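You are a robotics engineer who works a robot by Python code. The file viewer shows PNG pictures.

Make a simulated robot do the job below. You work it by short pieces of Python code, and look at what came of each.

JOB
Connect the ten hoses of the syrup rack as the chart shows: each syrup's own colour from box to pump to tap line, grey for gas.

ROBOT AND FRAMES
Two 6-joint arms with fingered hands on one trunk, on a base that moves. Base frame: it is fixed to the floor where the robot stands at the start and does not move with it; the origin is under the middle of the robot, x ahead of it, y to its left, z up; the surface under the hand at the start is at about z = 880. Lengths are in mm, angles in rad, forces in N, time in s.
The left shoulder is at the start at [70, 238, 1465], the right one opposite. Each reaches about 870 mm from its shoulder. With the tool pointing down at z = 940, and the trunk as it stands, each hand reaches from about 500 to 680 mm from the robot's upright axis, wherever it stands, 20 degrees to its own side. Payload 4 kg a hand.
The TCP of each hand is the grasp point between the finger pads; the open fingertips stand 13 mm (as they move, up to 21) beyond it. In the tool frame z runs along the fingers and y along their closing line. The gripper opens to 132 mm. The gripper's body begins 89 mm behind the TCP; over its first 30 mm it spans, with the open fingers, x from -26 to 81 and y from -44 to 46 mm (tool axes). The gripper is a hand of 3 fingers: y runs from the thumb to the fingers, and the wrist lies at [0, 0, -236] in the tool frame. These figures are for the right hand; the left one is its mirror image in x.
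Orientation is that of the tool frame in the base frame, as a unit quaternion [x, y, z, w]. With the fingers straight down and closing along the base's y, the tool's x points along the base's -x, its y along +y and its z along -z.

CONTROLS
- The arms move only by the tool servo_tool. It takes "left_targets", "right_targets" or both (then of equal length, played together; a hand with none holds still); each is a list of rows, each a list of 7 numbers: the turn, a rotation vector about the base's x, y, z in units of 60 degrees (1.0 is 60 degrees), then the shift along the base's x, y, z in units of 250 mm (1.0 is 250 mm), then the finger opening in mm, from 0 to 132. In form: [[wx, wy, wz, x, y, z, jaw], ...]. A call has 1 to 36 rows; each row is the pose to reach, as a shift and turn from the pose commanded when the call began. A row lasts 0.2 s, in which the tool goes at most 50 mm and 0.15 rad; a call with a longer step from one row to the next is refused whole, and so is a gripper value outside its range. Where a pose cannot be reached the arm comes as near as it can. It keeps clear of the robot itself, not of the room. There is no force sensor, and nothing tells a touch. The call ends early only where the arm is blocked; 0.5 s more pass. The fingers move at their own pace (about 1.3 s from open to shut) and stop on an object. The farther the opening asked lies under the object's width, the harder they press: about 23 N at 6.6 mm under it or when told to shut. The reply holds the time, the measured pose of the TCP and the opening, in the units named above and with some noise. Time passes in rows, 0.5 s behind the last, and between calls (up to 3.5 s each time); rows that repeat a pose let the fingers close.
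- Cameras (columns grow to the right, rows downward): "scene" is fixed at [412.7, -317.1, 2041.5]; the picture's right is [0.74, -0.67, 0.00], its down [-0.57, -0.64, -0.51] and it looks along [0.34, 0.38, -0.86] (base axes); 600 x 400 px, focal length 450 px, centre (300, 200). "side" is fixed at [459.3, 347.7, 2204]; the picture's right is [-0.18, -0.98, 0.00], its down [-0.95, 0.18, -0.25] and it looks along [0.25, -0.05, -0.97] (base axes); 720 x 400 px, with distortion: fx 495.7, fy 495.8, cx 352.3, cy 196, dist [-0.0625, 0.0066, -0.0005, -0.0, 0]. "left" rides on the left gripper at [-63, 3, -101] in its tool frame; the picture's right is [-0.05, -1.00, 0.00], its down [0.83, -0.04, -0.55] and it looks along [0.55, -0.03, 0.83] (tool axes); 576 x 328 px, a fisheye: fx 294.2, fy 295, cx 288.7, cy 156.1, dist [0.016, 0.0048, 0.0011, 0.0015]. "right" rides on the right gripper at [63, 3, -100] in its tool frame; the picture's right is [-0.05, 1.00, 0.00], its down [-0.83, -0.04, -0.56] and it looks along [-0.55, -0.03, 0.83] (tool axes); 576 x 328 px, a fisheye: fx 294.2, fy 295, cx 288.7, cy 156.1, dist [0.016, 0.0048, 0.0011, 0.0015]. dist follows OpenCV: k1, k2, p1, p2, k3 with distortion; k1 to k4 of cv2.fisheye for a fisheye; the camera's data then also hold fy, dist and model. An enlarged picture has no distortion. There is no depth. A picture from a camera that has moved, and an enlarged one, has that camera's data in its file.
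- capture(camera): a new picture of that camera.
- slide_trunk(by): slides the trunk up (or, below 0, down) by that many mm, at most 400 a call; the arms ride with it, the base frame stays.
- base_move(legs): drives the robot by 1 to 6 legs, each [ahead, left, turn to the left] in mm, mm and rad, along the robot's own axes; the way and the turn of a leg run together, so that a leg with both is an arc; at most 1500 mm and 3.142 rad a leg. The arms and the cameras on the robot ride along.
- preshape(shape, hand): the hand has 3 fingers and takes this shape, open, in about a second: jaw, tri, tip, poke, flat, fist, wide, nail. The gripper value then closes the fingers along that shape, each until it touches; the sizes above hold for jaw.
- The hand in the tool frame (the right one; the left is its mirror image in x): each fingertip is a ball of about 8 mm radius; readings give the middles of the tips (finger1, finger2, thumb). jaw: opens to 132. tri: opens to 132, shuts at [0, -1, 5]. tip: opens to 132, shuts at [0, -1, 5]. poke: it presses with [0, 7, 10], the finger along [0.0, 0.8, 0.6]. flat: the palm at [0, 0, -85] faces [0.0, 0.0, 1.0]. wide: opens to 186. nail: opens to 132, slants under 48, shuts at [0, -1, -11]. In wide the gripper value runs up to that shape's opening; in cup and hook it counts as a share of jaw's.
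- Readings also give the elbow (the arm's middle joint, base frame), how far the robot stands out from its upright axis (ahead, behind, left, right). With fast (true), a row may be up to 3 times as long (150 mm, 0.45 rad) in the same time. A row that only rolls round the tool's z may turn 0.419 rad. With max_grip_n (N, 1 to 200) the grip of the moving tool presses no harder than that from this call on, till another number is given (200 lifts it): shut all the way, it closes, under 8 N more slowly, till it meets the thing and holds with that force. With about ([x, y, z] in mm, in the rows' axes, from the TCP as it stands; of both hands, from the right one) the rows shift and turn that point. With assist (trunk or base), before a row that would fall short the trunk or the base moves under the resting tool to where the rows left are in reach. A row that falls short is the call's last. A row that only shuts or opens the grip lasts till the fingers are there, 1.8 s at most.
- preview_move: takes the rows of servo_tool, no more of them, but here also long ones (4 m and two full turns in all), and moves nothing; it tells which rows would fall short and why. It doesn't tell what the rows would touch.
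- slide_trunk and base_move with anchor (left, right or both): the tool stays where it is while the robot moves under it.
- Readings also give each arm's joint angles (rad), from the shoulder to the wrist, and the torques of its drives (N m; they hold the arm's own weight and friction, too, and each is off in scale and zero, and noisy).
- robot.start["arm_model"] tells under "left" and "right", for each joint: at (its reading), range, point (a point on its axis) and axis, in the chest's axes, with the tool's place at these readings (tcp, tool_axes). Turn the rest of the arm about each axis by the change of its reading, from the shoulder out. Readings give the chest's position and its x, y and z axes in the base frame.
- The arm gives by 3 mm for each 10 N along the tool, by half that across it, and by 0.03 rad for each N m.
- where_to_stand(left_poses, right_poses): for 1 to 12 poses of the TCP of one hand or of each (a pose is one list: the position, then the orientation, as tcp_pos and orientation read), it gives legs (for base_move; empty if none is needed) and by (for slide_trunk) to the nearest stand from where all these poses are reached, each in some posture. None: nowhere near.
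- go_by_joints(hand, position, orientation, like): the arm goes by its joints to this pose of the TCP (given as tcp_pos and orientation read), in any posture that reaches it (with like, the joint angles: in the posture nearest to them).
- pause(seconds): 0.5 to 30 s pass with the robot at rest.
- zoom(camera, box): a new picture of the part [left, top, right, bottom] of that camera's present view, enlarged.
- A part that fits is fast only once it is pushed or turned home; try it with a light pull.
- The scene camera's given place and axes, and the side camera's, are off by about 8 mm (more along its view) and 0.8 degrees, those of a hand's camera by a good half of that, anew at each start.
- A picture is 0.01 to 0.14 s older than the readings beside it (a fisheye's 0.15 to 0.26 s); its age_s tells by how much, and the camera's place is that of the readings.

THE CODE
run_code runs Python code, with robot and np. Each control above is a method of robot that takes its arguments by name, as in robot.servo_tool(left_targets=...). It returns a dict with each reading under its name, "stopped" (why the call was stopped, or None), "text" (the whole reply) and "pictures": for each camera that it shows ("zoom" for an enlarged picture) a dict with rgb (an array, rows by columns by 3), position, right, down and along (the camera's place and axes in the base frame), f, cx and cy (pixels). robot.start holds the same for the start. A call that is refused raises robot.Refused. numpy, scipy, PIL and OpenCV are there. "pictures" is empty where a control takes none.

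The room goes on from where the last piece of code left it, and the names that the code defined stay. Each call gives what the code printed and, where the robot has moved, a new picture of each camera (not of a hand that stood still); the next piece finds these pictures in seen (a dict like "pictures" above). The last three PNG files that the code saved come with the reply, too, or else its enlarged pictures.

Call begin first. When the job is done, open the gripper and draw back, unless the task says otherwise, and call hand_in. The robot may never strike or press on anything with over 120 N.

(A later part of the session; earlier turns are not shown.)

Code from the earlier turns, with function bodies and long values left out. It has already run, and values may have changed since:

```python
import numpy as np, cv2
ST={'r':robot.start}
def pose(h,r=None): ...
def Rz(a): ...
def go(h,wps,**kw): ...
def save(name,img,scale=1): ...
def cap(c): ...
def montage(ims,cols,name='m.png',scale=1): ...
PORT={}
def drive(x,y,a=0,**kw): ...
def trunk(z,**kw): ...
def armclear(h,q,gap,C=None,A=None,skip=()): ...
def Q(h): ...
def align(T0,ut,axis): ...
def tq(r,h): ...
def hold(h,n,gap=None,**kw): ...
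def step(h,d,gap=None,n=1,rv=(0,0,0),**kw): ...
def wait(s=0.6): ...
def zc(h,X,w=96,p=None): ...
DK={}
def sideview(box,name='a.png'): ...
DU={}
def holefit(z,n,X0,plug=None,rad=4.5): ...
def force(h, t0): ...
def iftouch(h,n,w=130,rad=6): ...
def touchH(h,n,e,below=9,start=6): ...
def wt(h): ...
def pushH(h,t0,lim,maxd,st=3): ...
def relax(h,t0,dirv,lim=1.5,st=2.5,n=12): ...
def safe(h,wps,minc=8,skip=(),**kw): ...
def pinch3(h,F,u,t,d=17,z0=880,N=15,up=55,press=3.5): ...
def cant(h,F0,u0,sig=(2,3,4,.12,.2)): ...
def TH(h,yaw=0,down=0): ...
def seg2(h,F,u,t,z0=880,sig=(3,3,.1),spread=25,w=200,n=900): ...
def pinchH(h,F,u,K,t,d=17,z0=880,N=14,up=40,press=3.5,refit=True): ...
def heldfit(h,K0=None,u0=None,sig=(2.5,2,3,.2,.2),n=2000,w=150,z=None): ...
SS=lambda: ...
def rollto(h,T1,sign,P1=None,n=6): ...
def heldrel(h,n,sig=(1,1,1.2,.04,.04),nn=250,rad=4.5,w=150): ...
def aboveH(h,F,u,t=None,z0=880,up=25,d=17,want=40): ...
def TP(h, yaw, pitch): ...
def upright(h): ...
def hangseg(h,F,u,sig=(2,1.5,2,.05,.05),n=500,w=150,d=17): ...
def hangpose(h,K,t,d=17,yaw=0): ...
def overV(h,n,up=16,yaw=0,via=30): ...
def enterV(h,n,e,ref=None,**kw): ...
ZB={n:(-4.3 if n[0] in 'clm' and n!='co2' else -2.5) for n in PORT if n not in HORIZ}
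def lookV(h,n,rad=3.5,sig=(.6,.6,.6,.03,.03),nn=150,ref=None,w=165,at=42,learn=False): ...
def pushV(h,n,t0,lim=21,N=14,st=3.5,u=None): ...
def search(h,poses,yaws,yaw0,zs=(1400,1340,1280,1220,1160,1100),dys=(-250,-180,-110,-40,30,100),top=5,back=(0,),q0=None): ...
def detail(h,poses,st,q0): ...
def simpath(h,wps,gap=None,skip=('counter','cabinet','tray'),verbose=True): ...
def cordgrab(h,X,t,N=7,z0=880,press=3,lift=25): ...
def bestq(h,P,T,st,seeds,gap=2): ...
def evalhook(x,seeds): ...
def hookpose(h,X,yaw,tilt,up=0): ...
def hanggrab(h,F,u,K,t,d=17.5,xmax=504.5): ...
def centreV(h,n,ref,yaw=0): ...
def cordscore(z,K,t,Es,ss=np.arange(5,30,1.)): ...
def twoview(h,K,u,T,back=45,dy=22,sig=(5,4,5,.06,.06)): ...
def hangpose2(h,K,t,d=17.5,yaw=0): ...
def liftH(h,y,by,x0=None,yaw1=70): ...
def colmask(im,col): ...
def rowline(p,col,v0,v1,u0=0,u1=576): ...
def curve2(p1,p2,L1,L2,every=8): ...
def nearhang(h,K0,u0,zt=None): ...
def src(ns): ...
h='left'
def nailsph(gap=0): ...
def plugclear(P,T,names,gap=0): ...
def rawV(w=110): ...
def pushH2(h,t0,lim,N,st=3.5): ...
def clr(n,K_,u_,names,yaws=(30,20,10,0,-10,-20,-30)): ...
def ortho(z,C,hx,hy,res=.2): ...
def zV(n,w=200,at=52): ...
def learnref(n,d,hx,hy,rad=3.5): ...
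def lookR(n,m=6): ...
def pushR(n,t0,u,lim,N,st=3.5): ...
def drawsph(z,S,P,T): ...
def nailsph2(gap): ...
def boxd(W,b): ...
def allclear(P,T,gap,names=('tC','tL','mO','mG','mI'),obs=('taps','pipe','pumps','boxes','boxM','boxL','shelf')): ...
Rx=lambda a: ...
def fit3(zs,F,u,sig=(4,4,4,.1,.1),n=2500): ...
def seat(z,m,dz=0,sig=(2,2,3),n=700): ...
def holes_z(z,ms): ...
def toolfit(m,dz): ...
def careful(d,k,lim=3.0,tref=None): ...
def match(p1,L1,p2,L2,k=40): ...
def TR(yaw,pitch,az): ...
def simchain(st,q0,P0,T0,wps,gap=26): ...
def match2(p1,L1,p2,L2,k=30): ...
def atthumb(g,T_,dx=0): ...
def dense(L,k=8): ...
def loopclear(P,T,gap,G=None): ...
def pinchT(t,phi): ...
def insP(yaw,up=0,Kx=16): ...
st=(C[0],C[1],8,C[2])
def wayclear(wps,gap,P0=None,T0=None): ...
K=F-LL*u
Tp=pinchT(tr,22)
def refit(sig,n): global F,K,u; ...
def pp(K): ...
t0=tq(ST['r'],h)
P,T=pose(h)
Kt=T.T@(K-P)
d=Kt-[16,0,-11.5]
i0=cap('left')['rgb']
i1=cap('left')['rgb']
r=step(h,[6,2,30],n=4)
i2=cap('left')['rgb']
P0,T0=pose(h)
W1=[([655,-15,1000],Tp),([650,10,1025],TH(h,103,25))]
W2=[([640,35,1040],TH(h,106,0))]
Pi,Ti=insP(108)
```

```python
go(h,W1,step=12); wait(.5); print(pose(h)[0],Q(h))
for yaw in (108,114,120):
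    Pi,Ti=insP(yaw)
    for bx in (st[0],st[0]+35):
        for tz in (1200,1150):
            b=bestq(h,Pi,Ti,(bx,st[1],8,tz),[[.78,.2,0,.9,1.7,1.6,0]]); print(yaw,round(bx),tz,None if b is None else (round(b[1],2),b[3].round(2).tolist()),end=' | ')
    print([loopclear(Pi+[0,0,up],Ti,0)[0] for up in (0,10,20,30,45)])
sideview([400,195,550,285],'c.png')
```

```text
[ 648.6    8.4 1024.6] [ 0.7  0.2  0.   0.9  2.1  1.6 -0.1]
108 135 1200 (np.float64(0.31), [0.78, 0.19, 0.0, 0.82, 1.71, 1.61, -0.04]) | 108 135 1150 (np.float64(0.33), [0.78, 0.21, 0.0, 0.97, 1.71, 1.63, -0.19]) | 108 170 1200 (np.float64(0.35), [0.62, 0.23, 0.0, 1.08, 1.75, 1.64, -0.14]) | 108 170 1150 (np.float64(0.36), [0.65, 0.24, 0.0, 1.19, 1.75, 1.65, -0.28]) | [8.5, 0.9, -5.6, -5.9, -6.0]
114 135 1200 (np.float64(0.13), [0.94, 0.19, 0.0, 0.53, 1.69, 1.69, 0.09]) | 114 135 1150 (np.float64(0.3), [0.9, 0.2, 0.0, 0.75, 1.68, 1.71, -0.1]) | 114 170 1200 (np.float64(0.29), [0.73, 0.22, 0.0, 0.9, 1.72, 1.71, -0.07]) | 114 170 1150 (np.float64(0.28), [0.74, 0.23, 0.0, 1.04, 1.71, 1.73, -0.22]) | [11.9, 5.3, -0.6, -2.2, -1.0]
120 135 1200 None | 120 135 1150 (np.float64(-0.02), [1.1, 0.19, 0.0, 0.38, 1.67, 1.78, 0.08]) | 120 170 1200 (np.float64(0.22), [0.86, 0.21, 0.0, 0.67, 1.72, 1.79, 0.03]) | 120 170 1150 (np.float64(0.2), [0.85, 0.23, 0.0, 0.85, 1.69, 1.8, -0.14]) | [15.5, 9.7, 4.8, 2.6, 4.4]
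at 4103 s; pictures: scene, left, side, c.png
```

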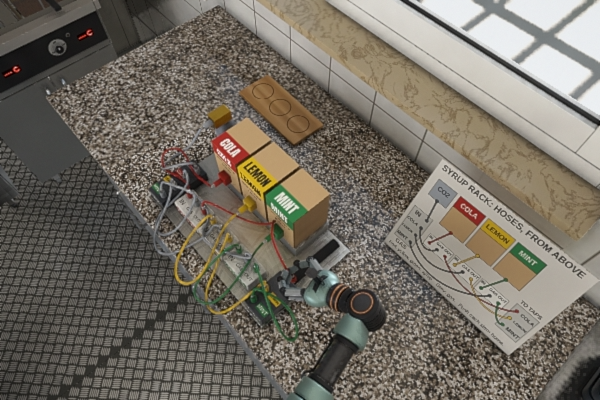

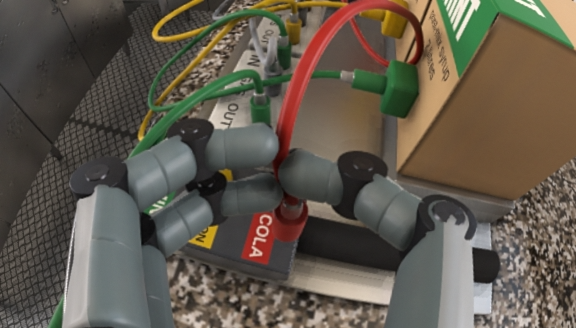

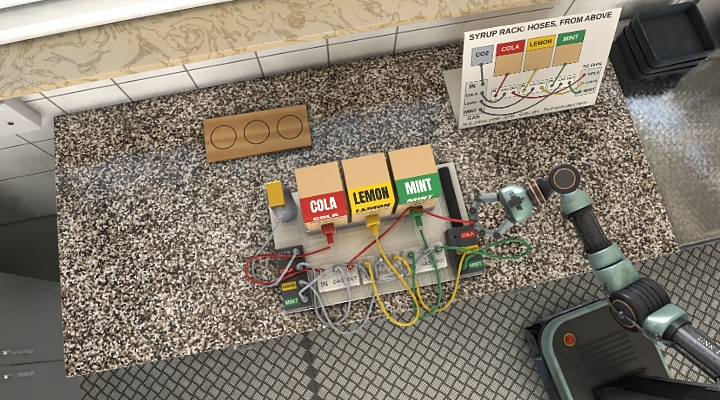

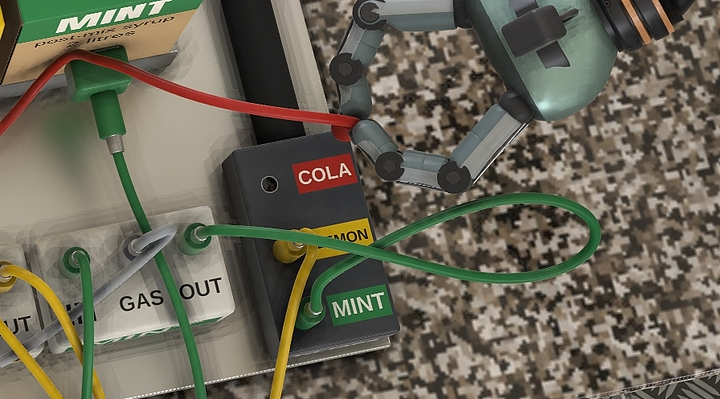

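```python
Pi,Ti=insP(117,Kx=9)
for tz in (1220,1190,1160):
    stt=(st[0]+35,st[1],8,tz); b=bestq(h,Pi,Ti,stt,[[.78,.2,0,.9,1.7,1.6,0]]); 
    print(tz,round(b[1],2),b[3].round(2).tolist(),armclear(h,b[3],0,np.array([stt[0],stt[1],tz]),Rz(8),skip=('taps','pipe','pumps','shelf','tray','boxes','boxM')))
trunk(1280,anchor=h); print(pose(h)[0],Q(h))
go(h,[([655,20,1028],TH(h,103,0))],step=12); print(pose(h)[0],Q(h))
trunk(1195,anchor=h); wait(.5); print(pose(h)[0],Q(h),ST['r']['left_elbow'])
tip,u,s,im,z=heldfit(h,[16.5,-5,-12],[1,0,0]); save('a.png',im)
```

```text
1220 0.27 [0.81, 0.21, 0.0, 0.68, 1.73, 1.74, 0.07] (30.9, 'counter', [45.0, 0.0, -150.0])
1190 0.25 [0.79, 0.22, 0.0, 0.81, 1.72, 1.75, -0.04] (30.9, 'counter', [45.0, 0.0, -150.0])
1160 0.25 [0.78, 0.22, 0.0, 0.9, 1.71, 1.76, -0.13] (29.1, 'counter', 'arm4')
[ 648.3    8.3 1025.2] [ 0.7  0.2  0.   1.1  2.1  1.7 -0.3]
[ 654.8   21.9 1028.5] [0.8 0.1 0.  0.7 1.7 1.6 0.1]
[ 654.3   21.6 1028.1] [ 0.8  0.2  0.   1.   1.7  1.6 -0.2] [405.6, -283.9, 990.1]
hang K [15.9 -6.4 -9.4] u tool [1.0, 0.001, 0.022] tip [663.9  12.9 958. ] lean [-0.1  1.1] 0.431
at 4116 s; pictures: scene, right, left, side, a.png
```

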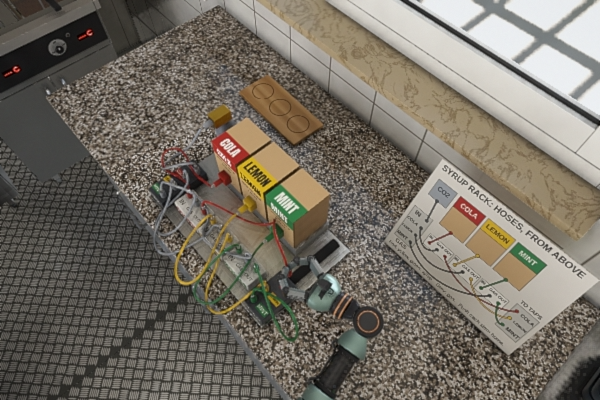

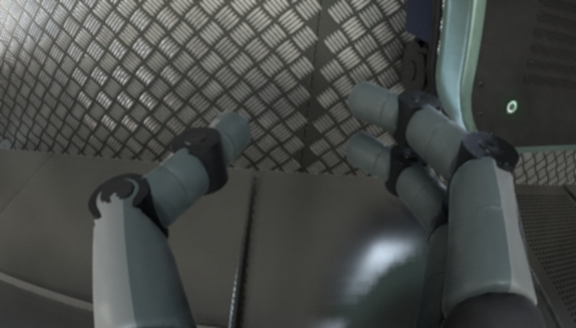

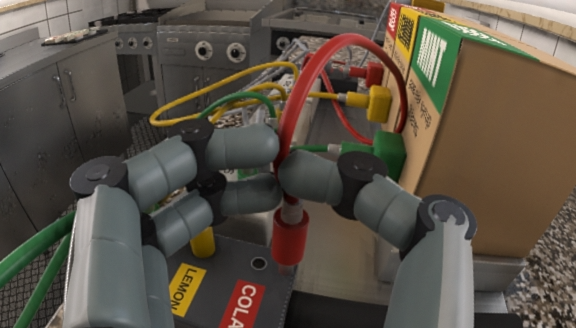

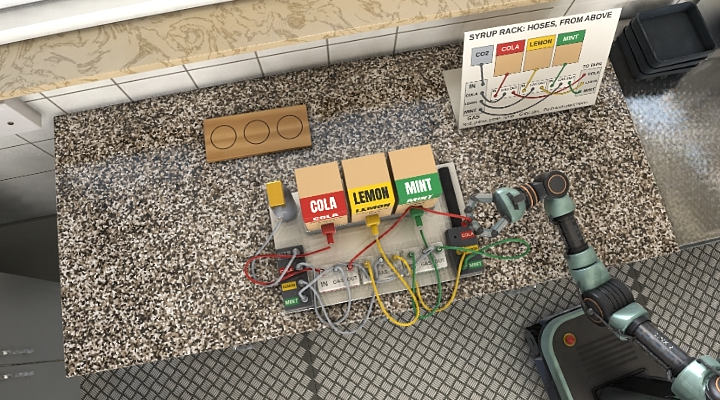

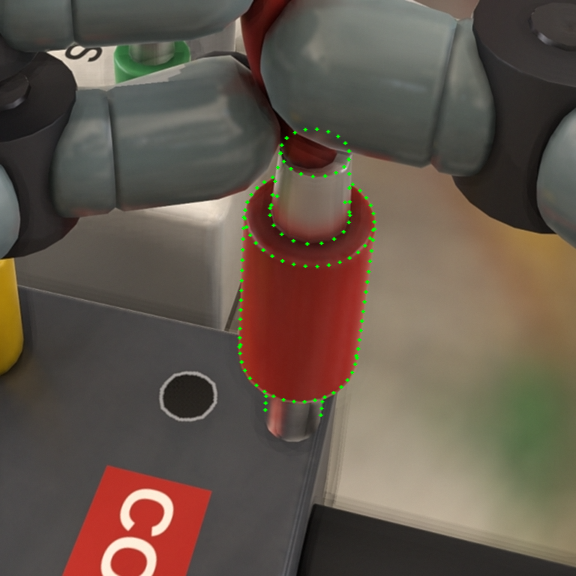

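```python
drive(167,-614,8,anchor=h); print(pose(h)[0],Q(h),ST['r']['stands out'])
r=hold(h,4,gap=0,max_grip_n=21); wait(.5); print(r['left_fingertips'])
tip,u,s,im,z=heldfit(h,sig=(1.5,1.5,2,.12,.12),n=1000)
T=align(TH(h,117),DU[h],np.array([0,0,-1.])); P=PORT['tC']-T@(DK[h]+52*DU[h]); print(P,ZB['tC'],wayclear([(P+[12,-8,26],T),(P+[0,0,22],T)],0))
go(h,[(P+[12,-8,26],T),(P+[0,0,20],T)],step=8); e,w,u,s,im2=lookV(h,'tC',rad=6,sig=(1,1,1,.05,.05),nn=300,at=50,w=165); montage([im,im2],2,'a.png'); print(Q(h))
```

```text
base [169.4, -608.3, 0.142] None
[ 655.    21.9 1028.4] [ 0.6  0.2  0.   1.2  1.7  1.6 -0.3] [642.0, 266.0, 554.0, 489.0]
[[-12.3, 6.9, -11.4], [11.7, 6.3, -9.7], [0.1, -7.5, -11.5]]
hang K [15.9 -7.3 -9.3] u tool [0.999, -0.025, 0.022] tip [666.2  14.4 958.8] lean [1.5 1.5] 0.437
[630.1  38.1 999.3] -2.5 (5.0, [12.0, 48.0, -45.0], [590.0, -21.0, 1021.0], [630.0, 38.0, 1021.0])
hang K [15.9 -7.2 -9.7] u tool [0.997, -0.071, 0.005] tip [644.3  32.9 948.9] lean [2.8 0.1] 0.467
   hole-tip [ -2.2  -1.3 -20. ] if touching [  2.3 -11.6   0. ] ring 0.53 seen 1.0 dX [ 1.4 -1.   0. ]
[ 0.8  0.2  0.   1.   1.7  1.8 -0.2]
at 4125 s; pictures: scene, right, left, side, a.png
```

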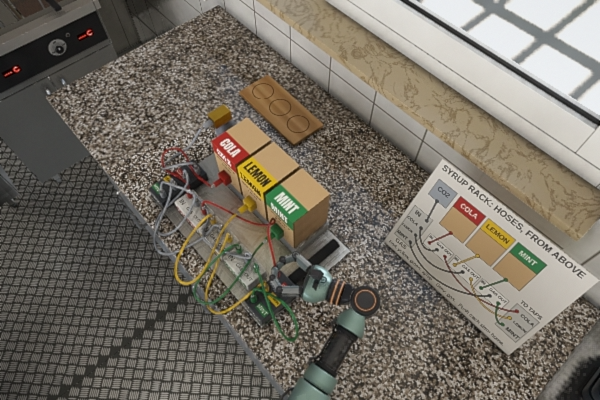

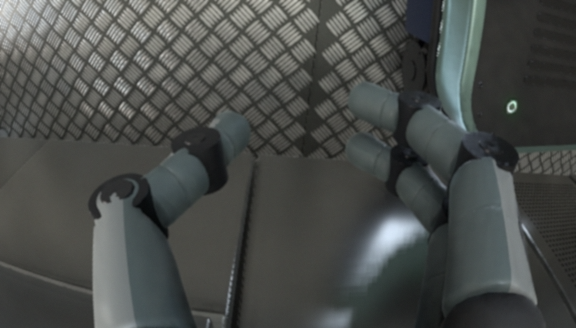

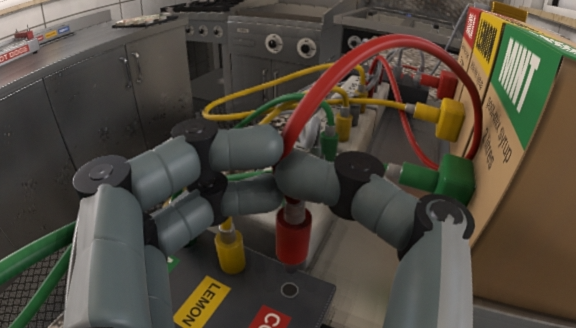

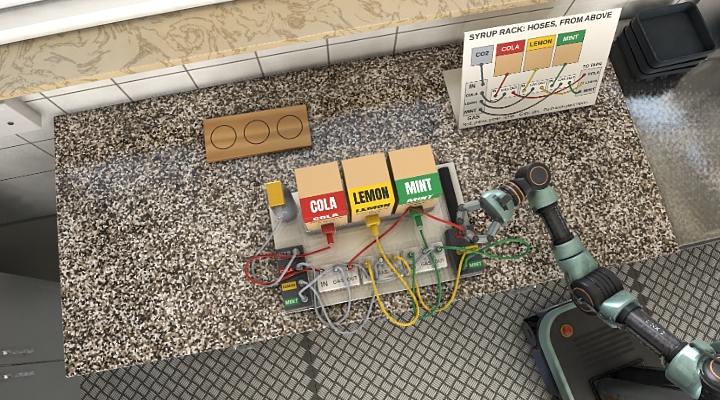

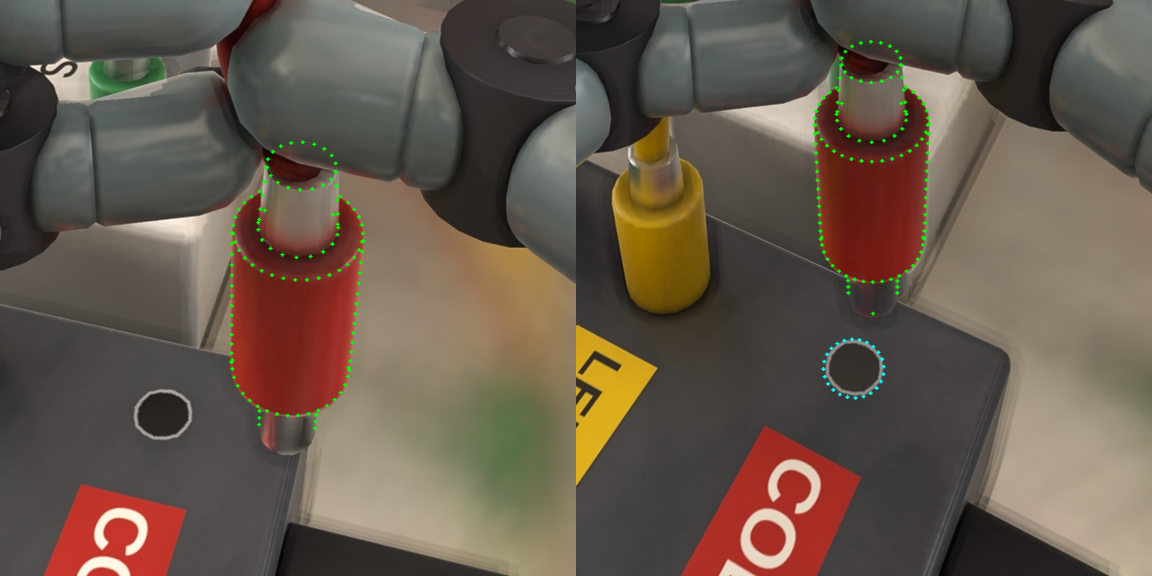

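```python
ims=[]; P,T=pose(h); tipt=DK[h]+52*DU[h]; tipw=P+T@tipt
T2=align(T,DU[h],np.array([0,0,-1.])); go(h,[(tipw+[e[0],e[1],e[2]+13]-T2@tipt,T2)],step=5)
e,w,u,s,im=lookV(h,'tC',sig=(.8,.8,.8,.04,.04),nn=250); ims.append(im)
step(h,[e[0]*.8,e[1]*.8,e[2]+6],n=3); e,w,u,s,im=lookV(h,'tC'); ims.append(im)
montage(ims,3,'a.png'); print(pose(h)[0]); P,T=pose(h); print(allclear(P-[0,0,28],T,0,names=('tL','tM')))
```

```text
hang K [15.9 -7.2 -9.7] u tool [0.998, -0.056, 0.01] tip [639.8  31.6 944.1] lean [-0.8  0. ] 0.474
   hole-tip [  1.5   0.6 -15.2] if touching [ 5.4 -7.8  0. ] ring 0.55 seen 1.0 dX [ 0.7 -0.4  0. ]
hang K [15.8 -7.2 -9.9] u tool [0.998, -0.064, 0.004] tip [641.3  31.5 935.6] lean [-0.2 -0.1] 0.457
   hole-tip [ 0.4  1.3 -6.7] if touching [ 2.2 -2.6  0. ] ring 0.48 seen 0.65 dX [1.  0.3 0. ]
[ 631.4   37.7 1003.8]
{'tL': 11.3, 'tM': 42.1, 'taps': 25.0, 'pipe': 44.6, 'pumps': 45.9, 'boxes': 42.8, 'boxM': 71.6, 'boxL': 183.3, 'shelf': 42.1}
at 4131 s; pictures: scene, left, side, a.png
```

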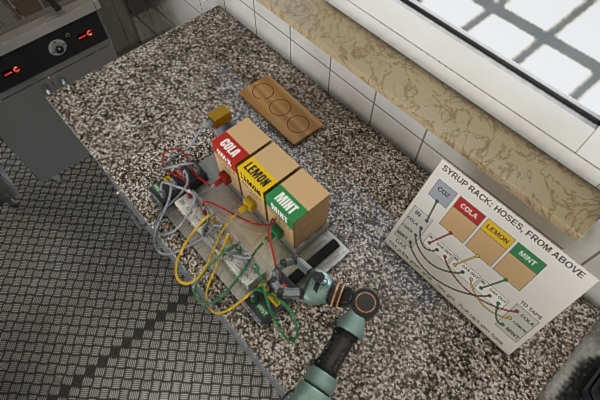

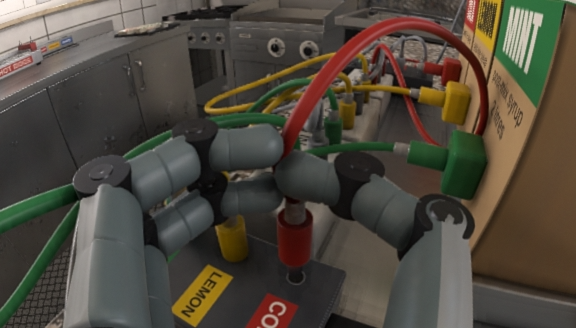

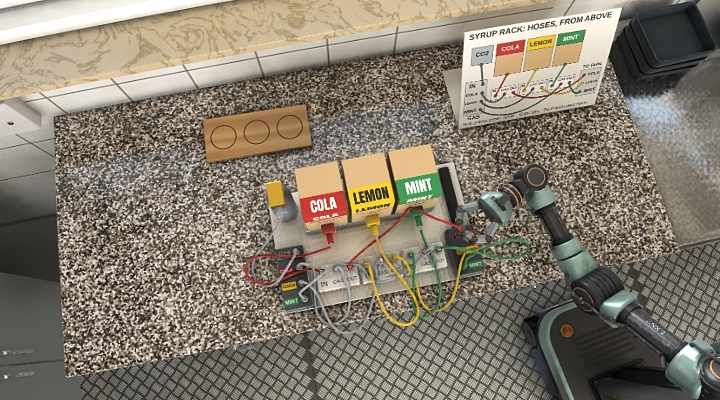

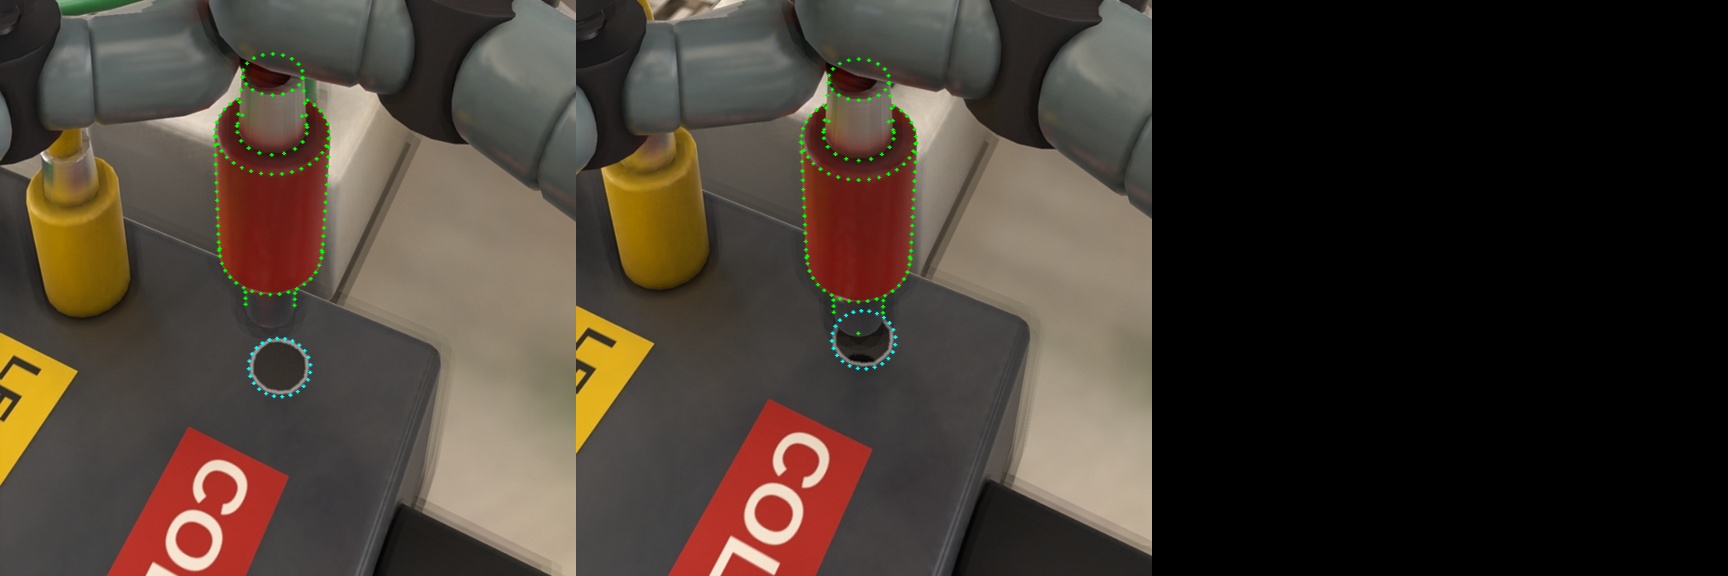

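```python
ims=[]; t0=tq(ST['r'],h)
step(h,[e[0]+.2,e[1]*.6,-3.5],n=3); e,w,u,s,im=lookV(h,'tC'); ims.append(im); print(force(h,t0))
step(h,[e[0]*.6,e[1]*.5,-3],n=3); e,w,u,s,im=lookV(h,'tC'); ims.append(im); print(force(h,t0))
step(h,[0,0,-3],n=3); e,w,u,s,im=lookV(h,'tC'); ims.append(im); print(force(h,t0))
montage(ims,3,'a.png'); print(pose(h)[0])
```

```text
hang K [ 15.7  -7.2 -10.1] u tool [0.998, -0.068, 0.004] tip [642.4  32.1 931.8] lean [-0.1 -0. ] 0.451
   hole-tip [-1.   1.4 -2.9] if touching [-0.1 -0.3  0. ] ring 0.44 seen 0.52 dX [0.8 0.9 0. ]
[-0.2  0.7  0.3]
hang K [ 15.6  -7.2 -10. ] u tool [0.998, -0.066, 0.016] tip [640.8  34.  927.8] lean [-0.6  0.7] 0.463
   hole-tip [ 0.5 -1.5  1.1] if touching [ 0.1 -0.8  0. ] ring 0.45 seen 0.57 dX [ 0.6 -0.1  0. ]
[-0.2  1.3  0.2]
hang K [ 15.6  -7.2 -10. ] u tool [0.998, -0.06, 0.009] tip [641.1  31.7 925.5] lean [-0.6  0.1] 0.452
   hole-tip [-0.2 -0.5  3.4] if touching [-1.2  1.6  0. ] ring 0.38 seen 0.4 dX [ 0.3 -1.3  0. ]
[-0.1  1.  -0.1]
[631.6  37.8 993.5]
at 4136 s; pictures: scene, left, side, a.png
```

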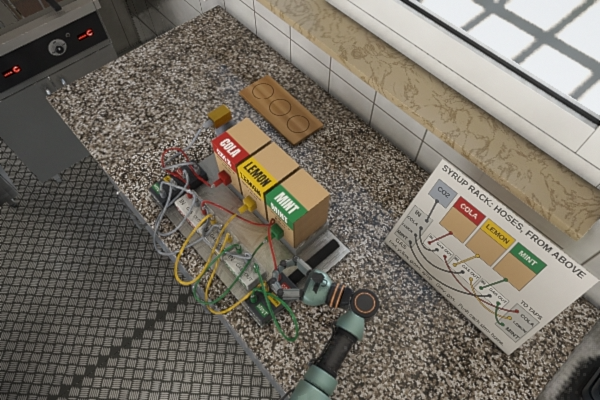

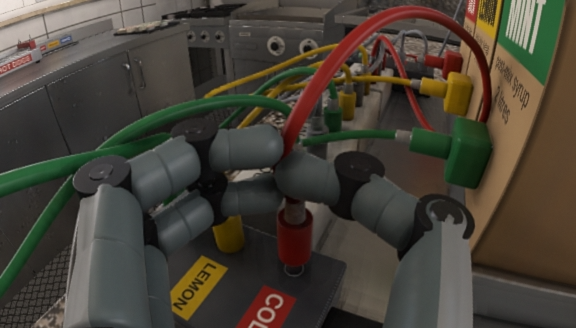

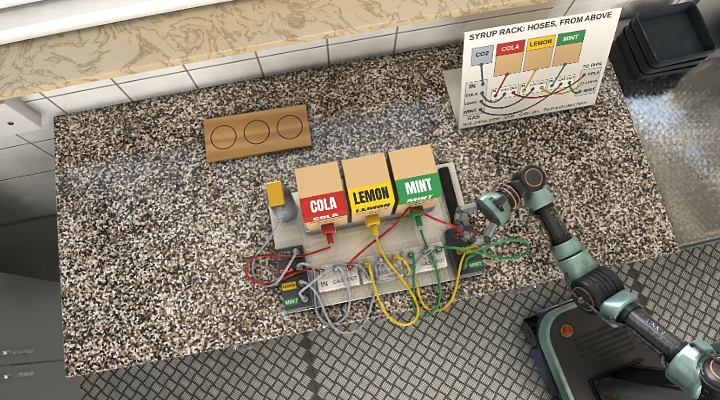

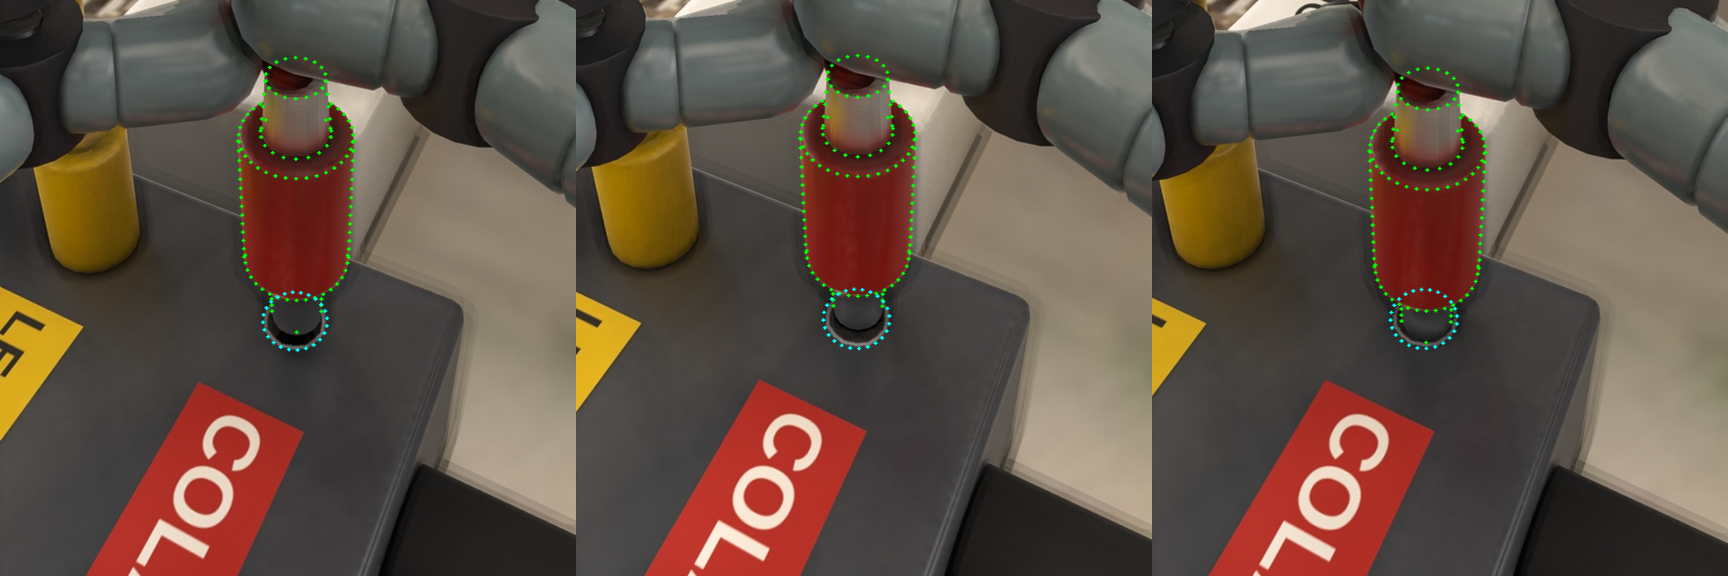

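```python
ims,d,res=pushV(h,'tC',t0,u=u,lim=19,N=5); montage(ims,5,'a.png')
```

```text
depth 5.8 force [0.1 1.  2.5] lean [-0.4 -0.4] K [14.7 -7.4 -9.7] 0.428
   depth 8.0 force [-0.3  0.7  4.2] lean [-0.3 -0.4] K [13.8 -7.7 -9.5] 0.401
   depth 10.2 force [0.5 0.4 4.1] lean [-1.6 -1. ] K [13.8 -7.8 -9.8] 0.407
   depth 12.6 force [-0.4  0.8  6.4] lean [-1.3 -0.1] K [12.6 -8.3 -9.7] 0.376
   depth 13.3 force [-0.2  0.6  8.5] lean [-2.8  0.2] K [ 11.   -9.3 -10.5] 0.33
more
at 4143 s; pictures: scene, left, side, a.png
```

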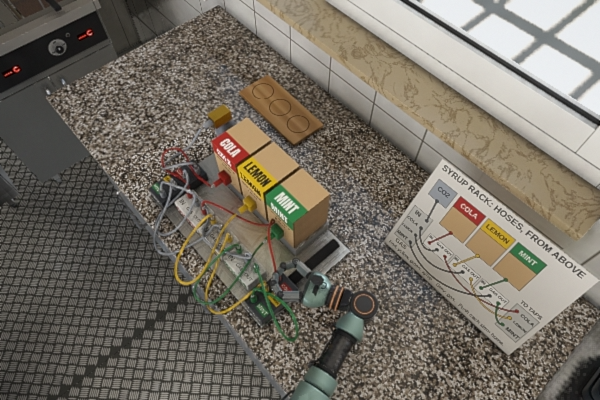

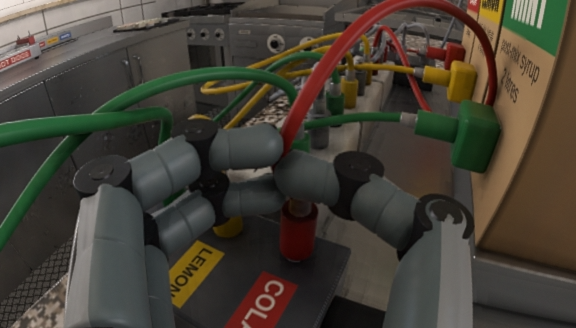

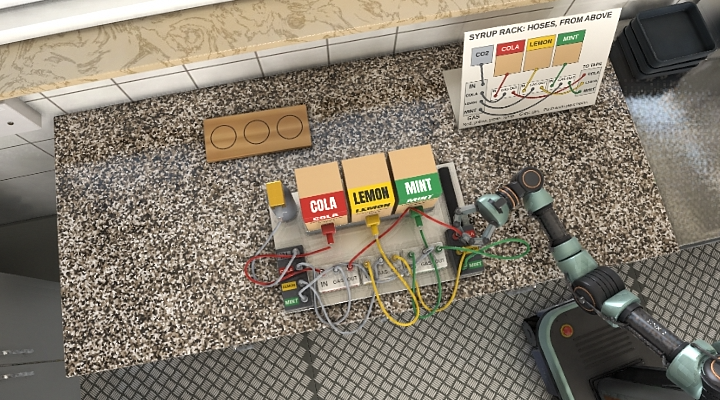

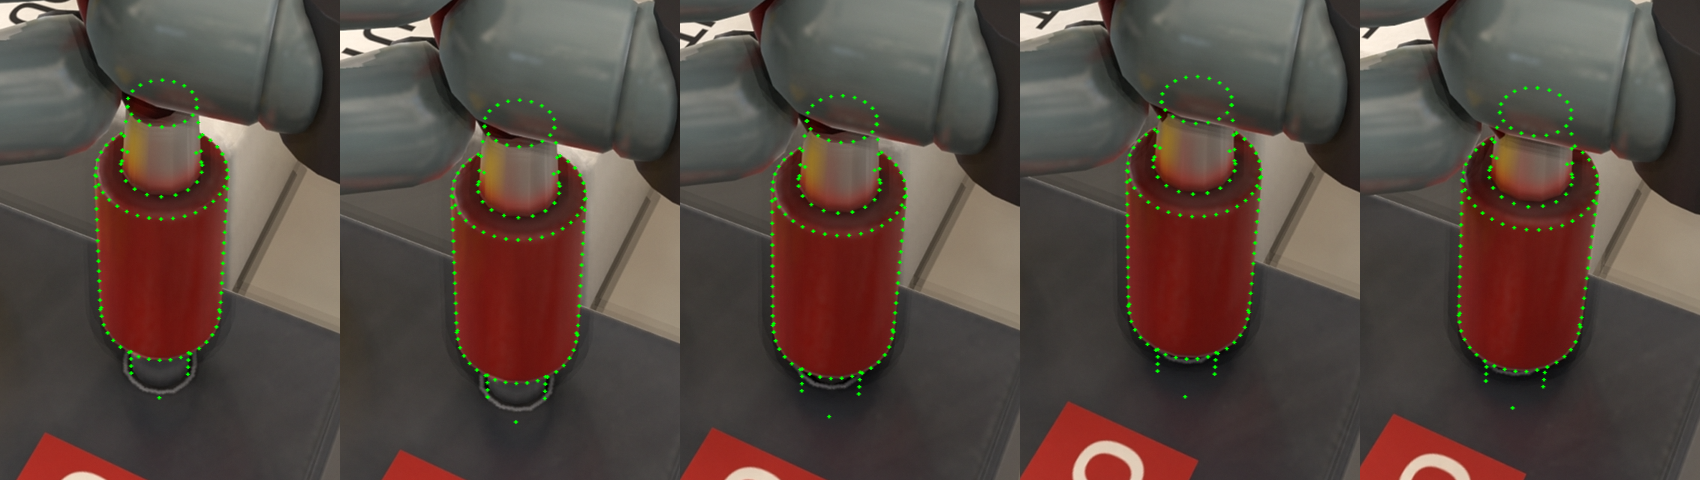

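```python
P,T=pose(h); u=T@DU[h]
ims,d,res=pushV(h,'tC',t0,u=u,lim=19,N=5,st=3); montage(ims,5,'a.png')
```

```text
depth 13.0 force [-0.4 -0.8  9.7] lean [-2.3 -0.4] K [  9.4 -10.5 -10.6] 0.342
   depth 12.9 force [-0.2  0.7 12.2] lean [-1.8 -0.8] K [  8.2 -11.1 -10.2] 0.331
   depth 18.0 force [ 0.3 -0.2 11.2] lean [-0.5 -1.4] K [  8.  -11.5 -10.6] 0.285
   depth 18.2 force [-0.1  1.1 14.7] lean [-0.8  0.7] K [  7.5 -11.5 -11.1] 0.277
   depth 17.5 force [ 0.3  0.7 19.2] lean [-0.7  1.4] K [  6.9 -11.6 -11.3] 0.254
full force
at 4150 s; pictures: scene, left, side, a.png
```

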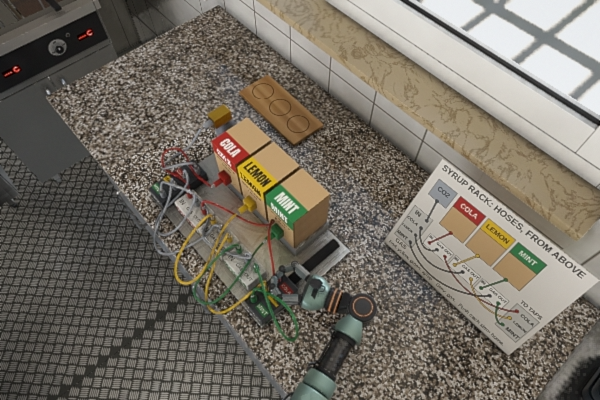

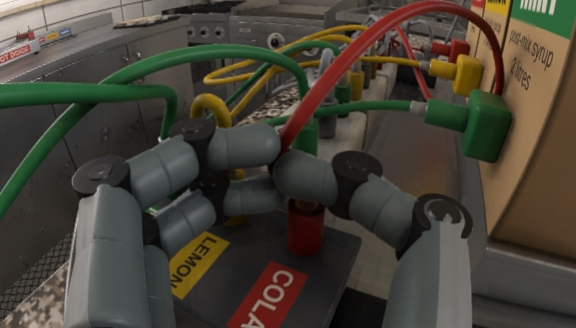

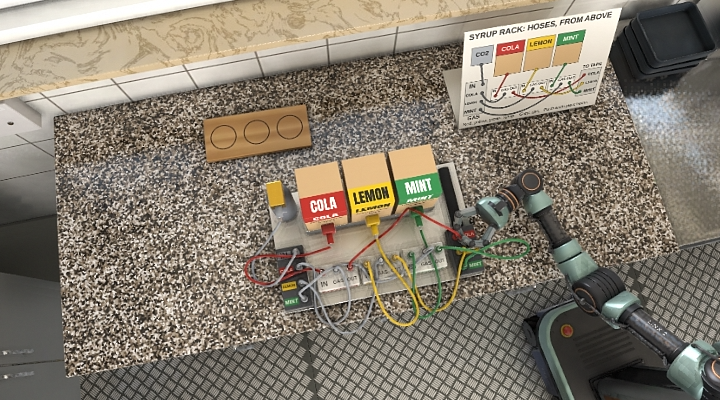

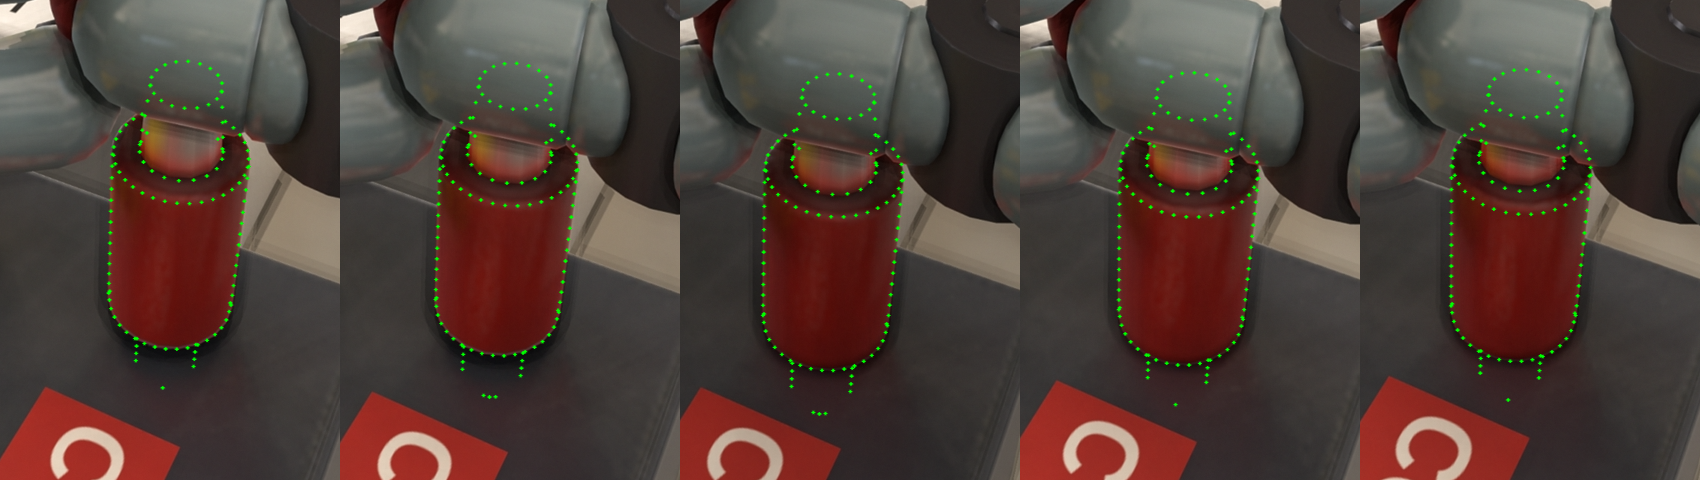

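```python
relax(h,t0,[0,0,1.],lim=3.0); print(pose(h)[0]); ims=[cap('left')['rgb']]
P,T=pose(h)
hold(h,4,gap=12); ims.append(cap('left')['rgb']); print(force(h,t0))
step(h,-4*T[:,1]+[0,0,3],n=3,gap=24); ims.append(cap('left')['rgb']); print(force(h,t0),pose(h)[0])
P,T=pose(h); print(allclear(P,T,24,names=('tL','tM')),loopclear(P,T,24))
montage(ims,2,'a.png'); sideview([400,195,550,285],'c.png')
```

```text
relaxed [-0.8 -0.2  2. ]
[628.1  37.1 975.9]
[0.4 0.2 0.5]
[0.3 0.2 0.1] [630.8  39.4 978.9]
{'tL': 7.5, 'tM': 36.7, 'taps': 28.8, 'pipe': 47.2, 'pumps': 49.7, 'boxes': 36.7, 'boxM': 63.1, 'boxL': 176.2, 'shelf': 39.1} (10.3, [-12.0, 42.0, -20.0], [585.0, 4.0, 1007.0])
at 4155 s; pictures: scene, left, side, a.png, c.png
```

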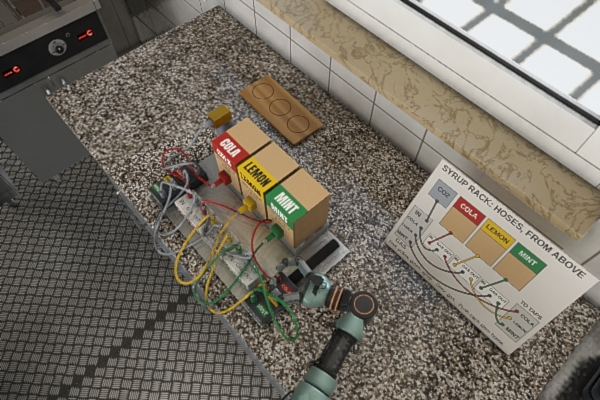

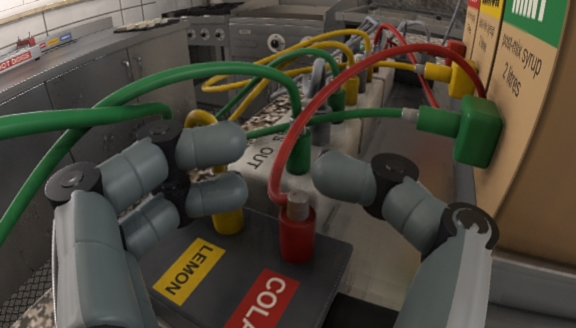

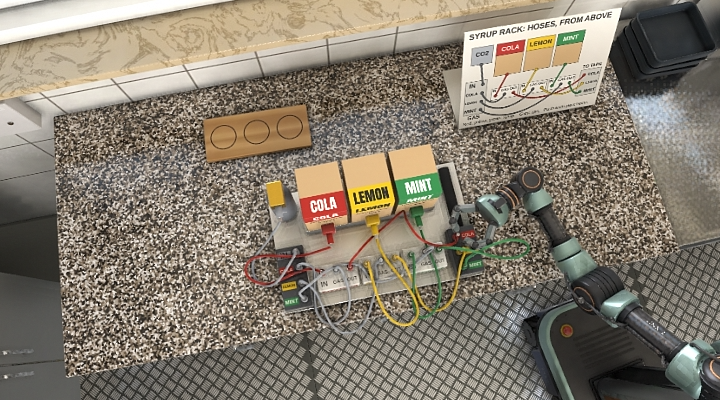

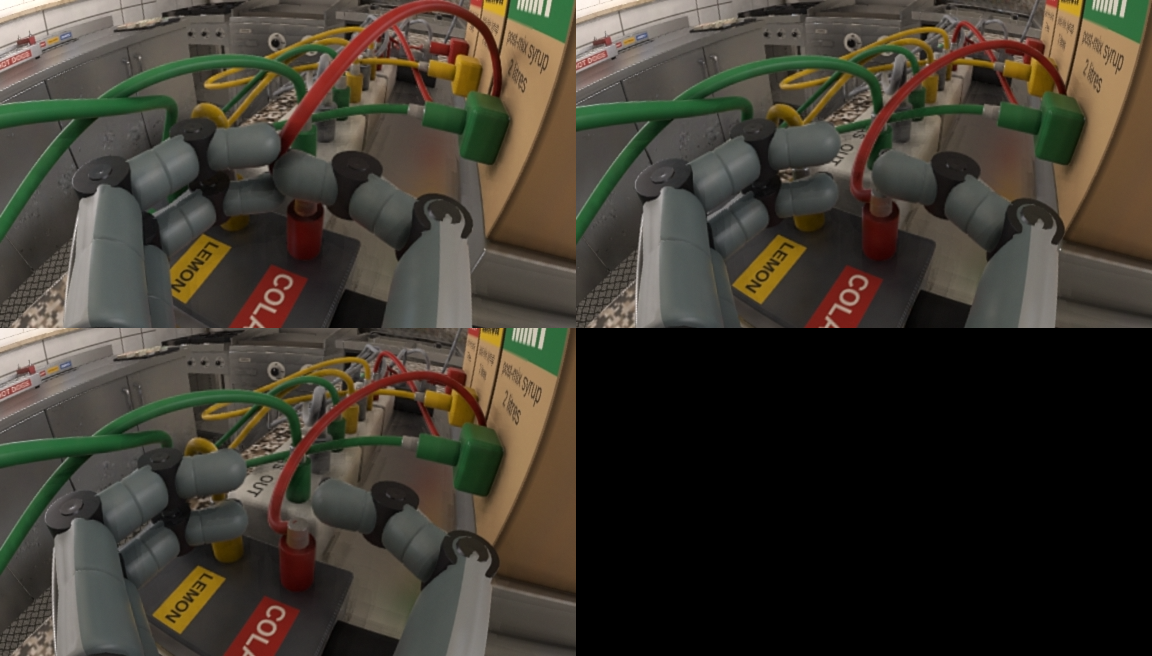

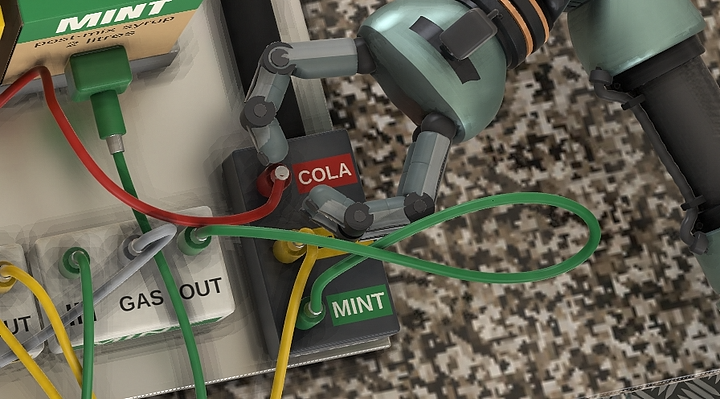

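```python
P,T=pose(h); hold(h,3,gap=30); ims=[]
for i in range(3):
    step(h,-T[:,2]*np.array([1,1,0])*18+[2,0,0],n=2); ims.append(cap('left')['rgb']); print(force(h,t0),pose(h)[0])
montage(ims,2,'a.png')
step(h,[12,-25,-5],n=3,gap=70); wait(1)
z=zc(h,PORT['tL']+[10,0,15],170); save('b.png',z['rgb'],1.6)
for m in ('tC','tL','tM'):
    z=zc(h,PORT[m]+[0,0,15],90); F,u_,s=seat(z,m); print(m,F-PORT[m]-[0,0,ZB[m]],round(s,2))
```

```text
[-0.8  2.3  0.4] [640.   24.1 979.7]
[-0.8  3.7 -0.1] [651.6   8.9 980.8]
[-1.2  3.7 -0.4] [662.6  -8.1 981.2]
tC [ 0.9 -0.6  0.1] 0.33
tL [ 0.7 -0.   0.6] 0.35
tM [-1.2  2.7 -0.2] 0.15
at 4161 s; pictures: scene, left, side, a.png, b.png
```

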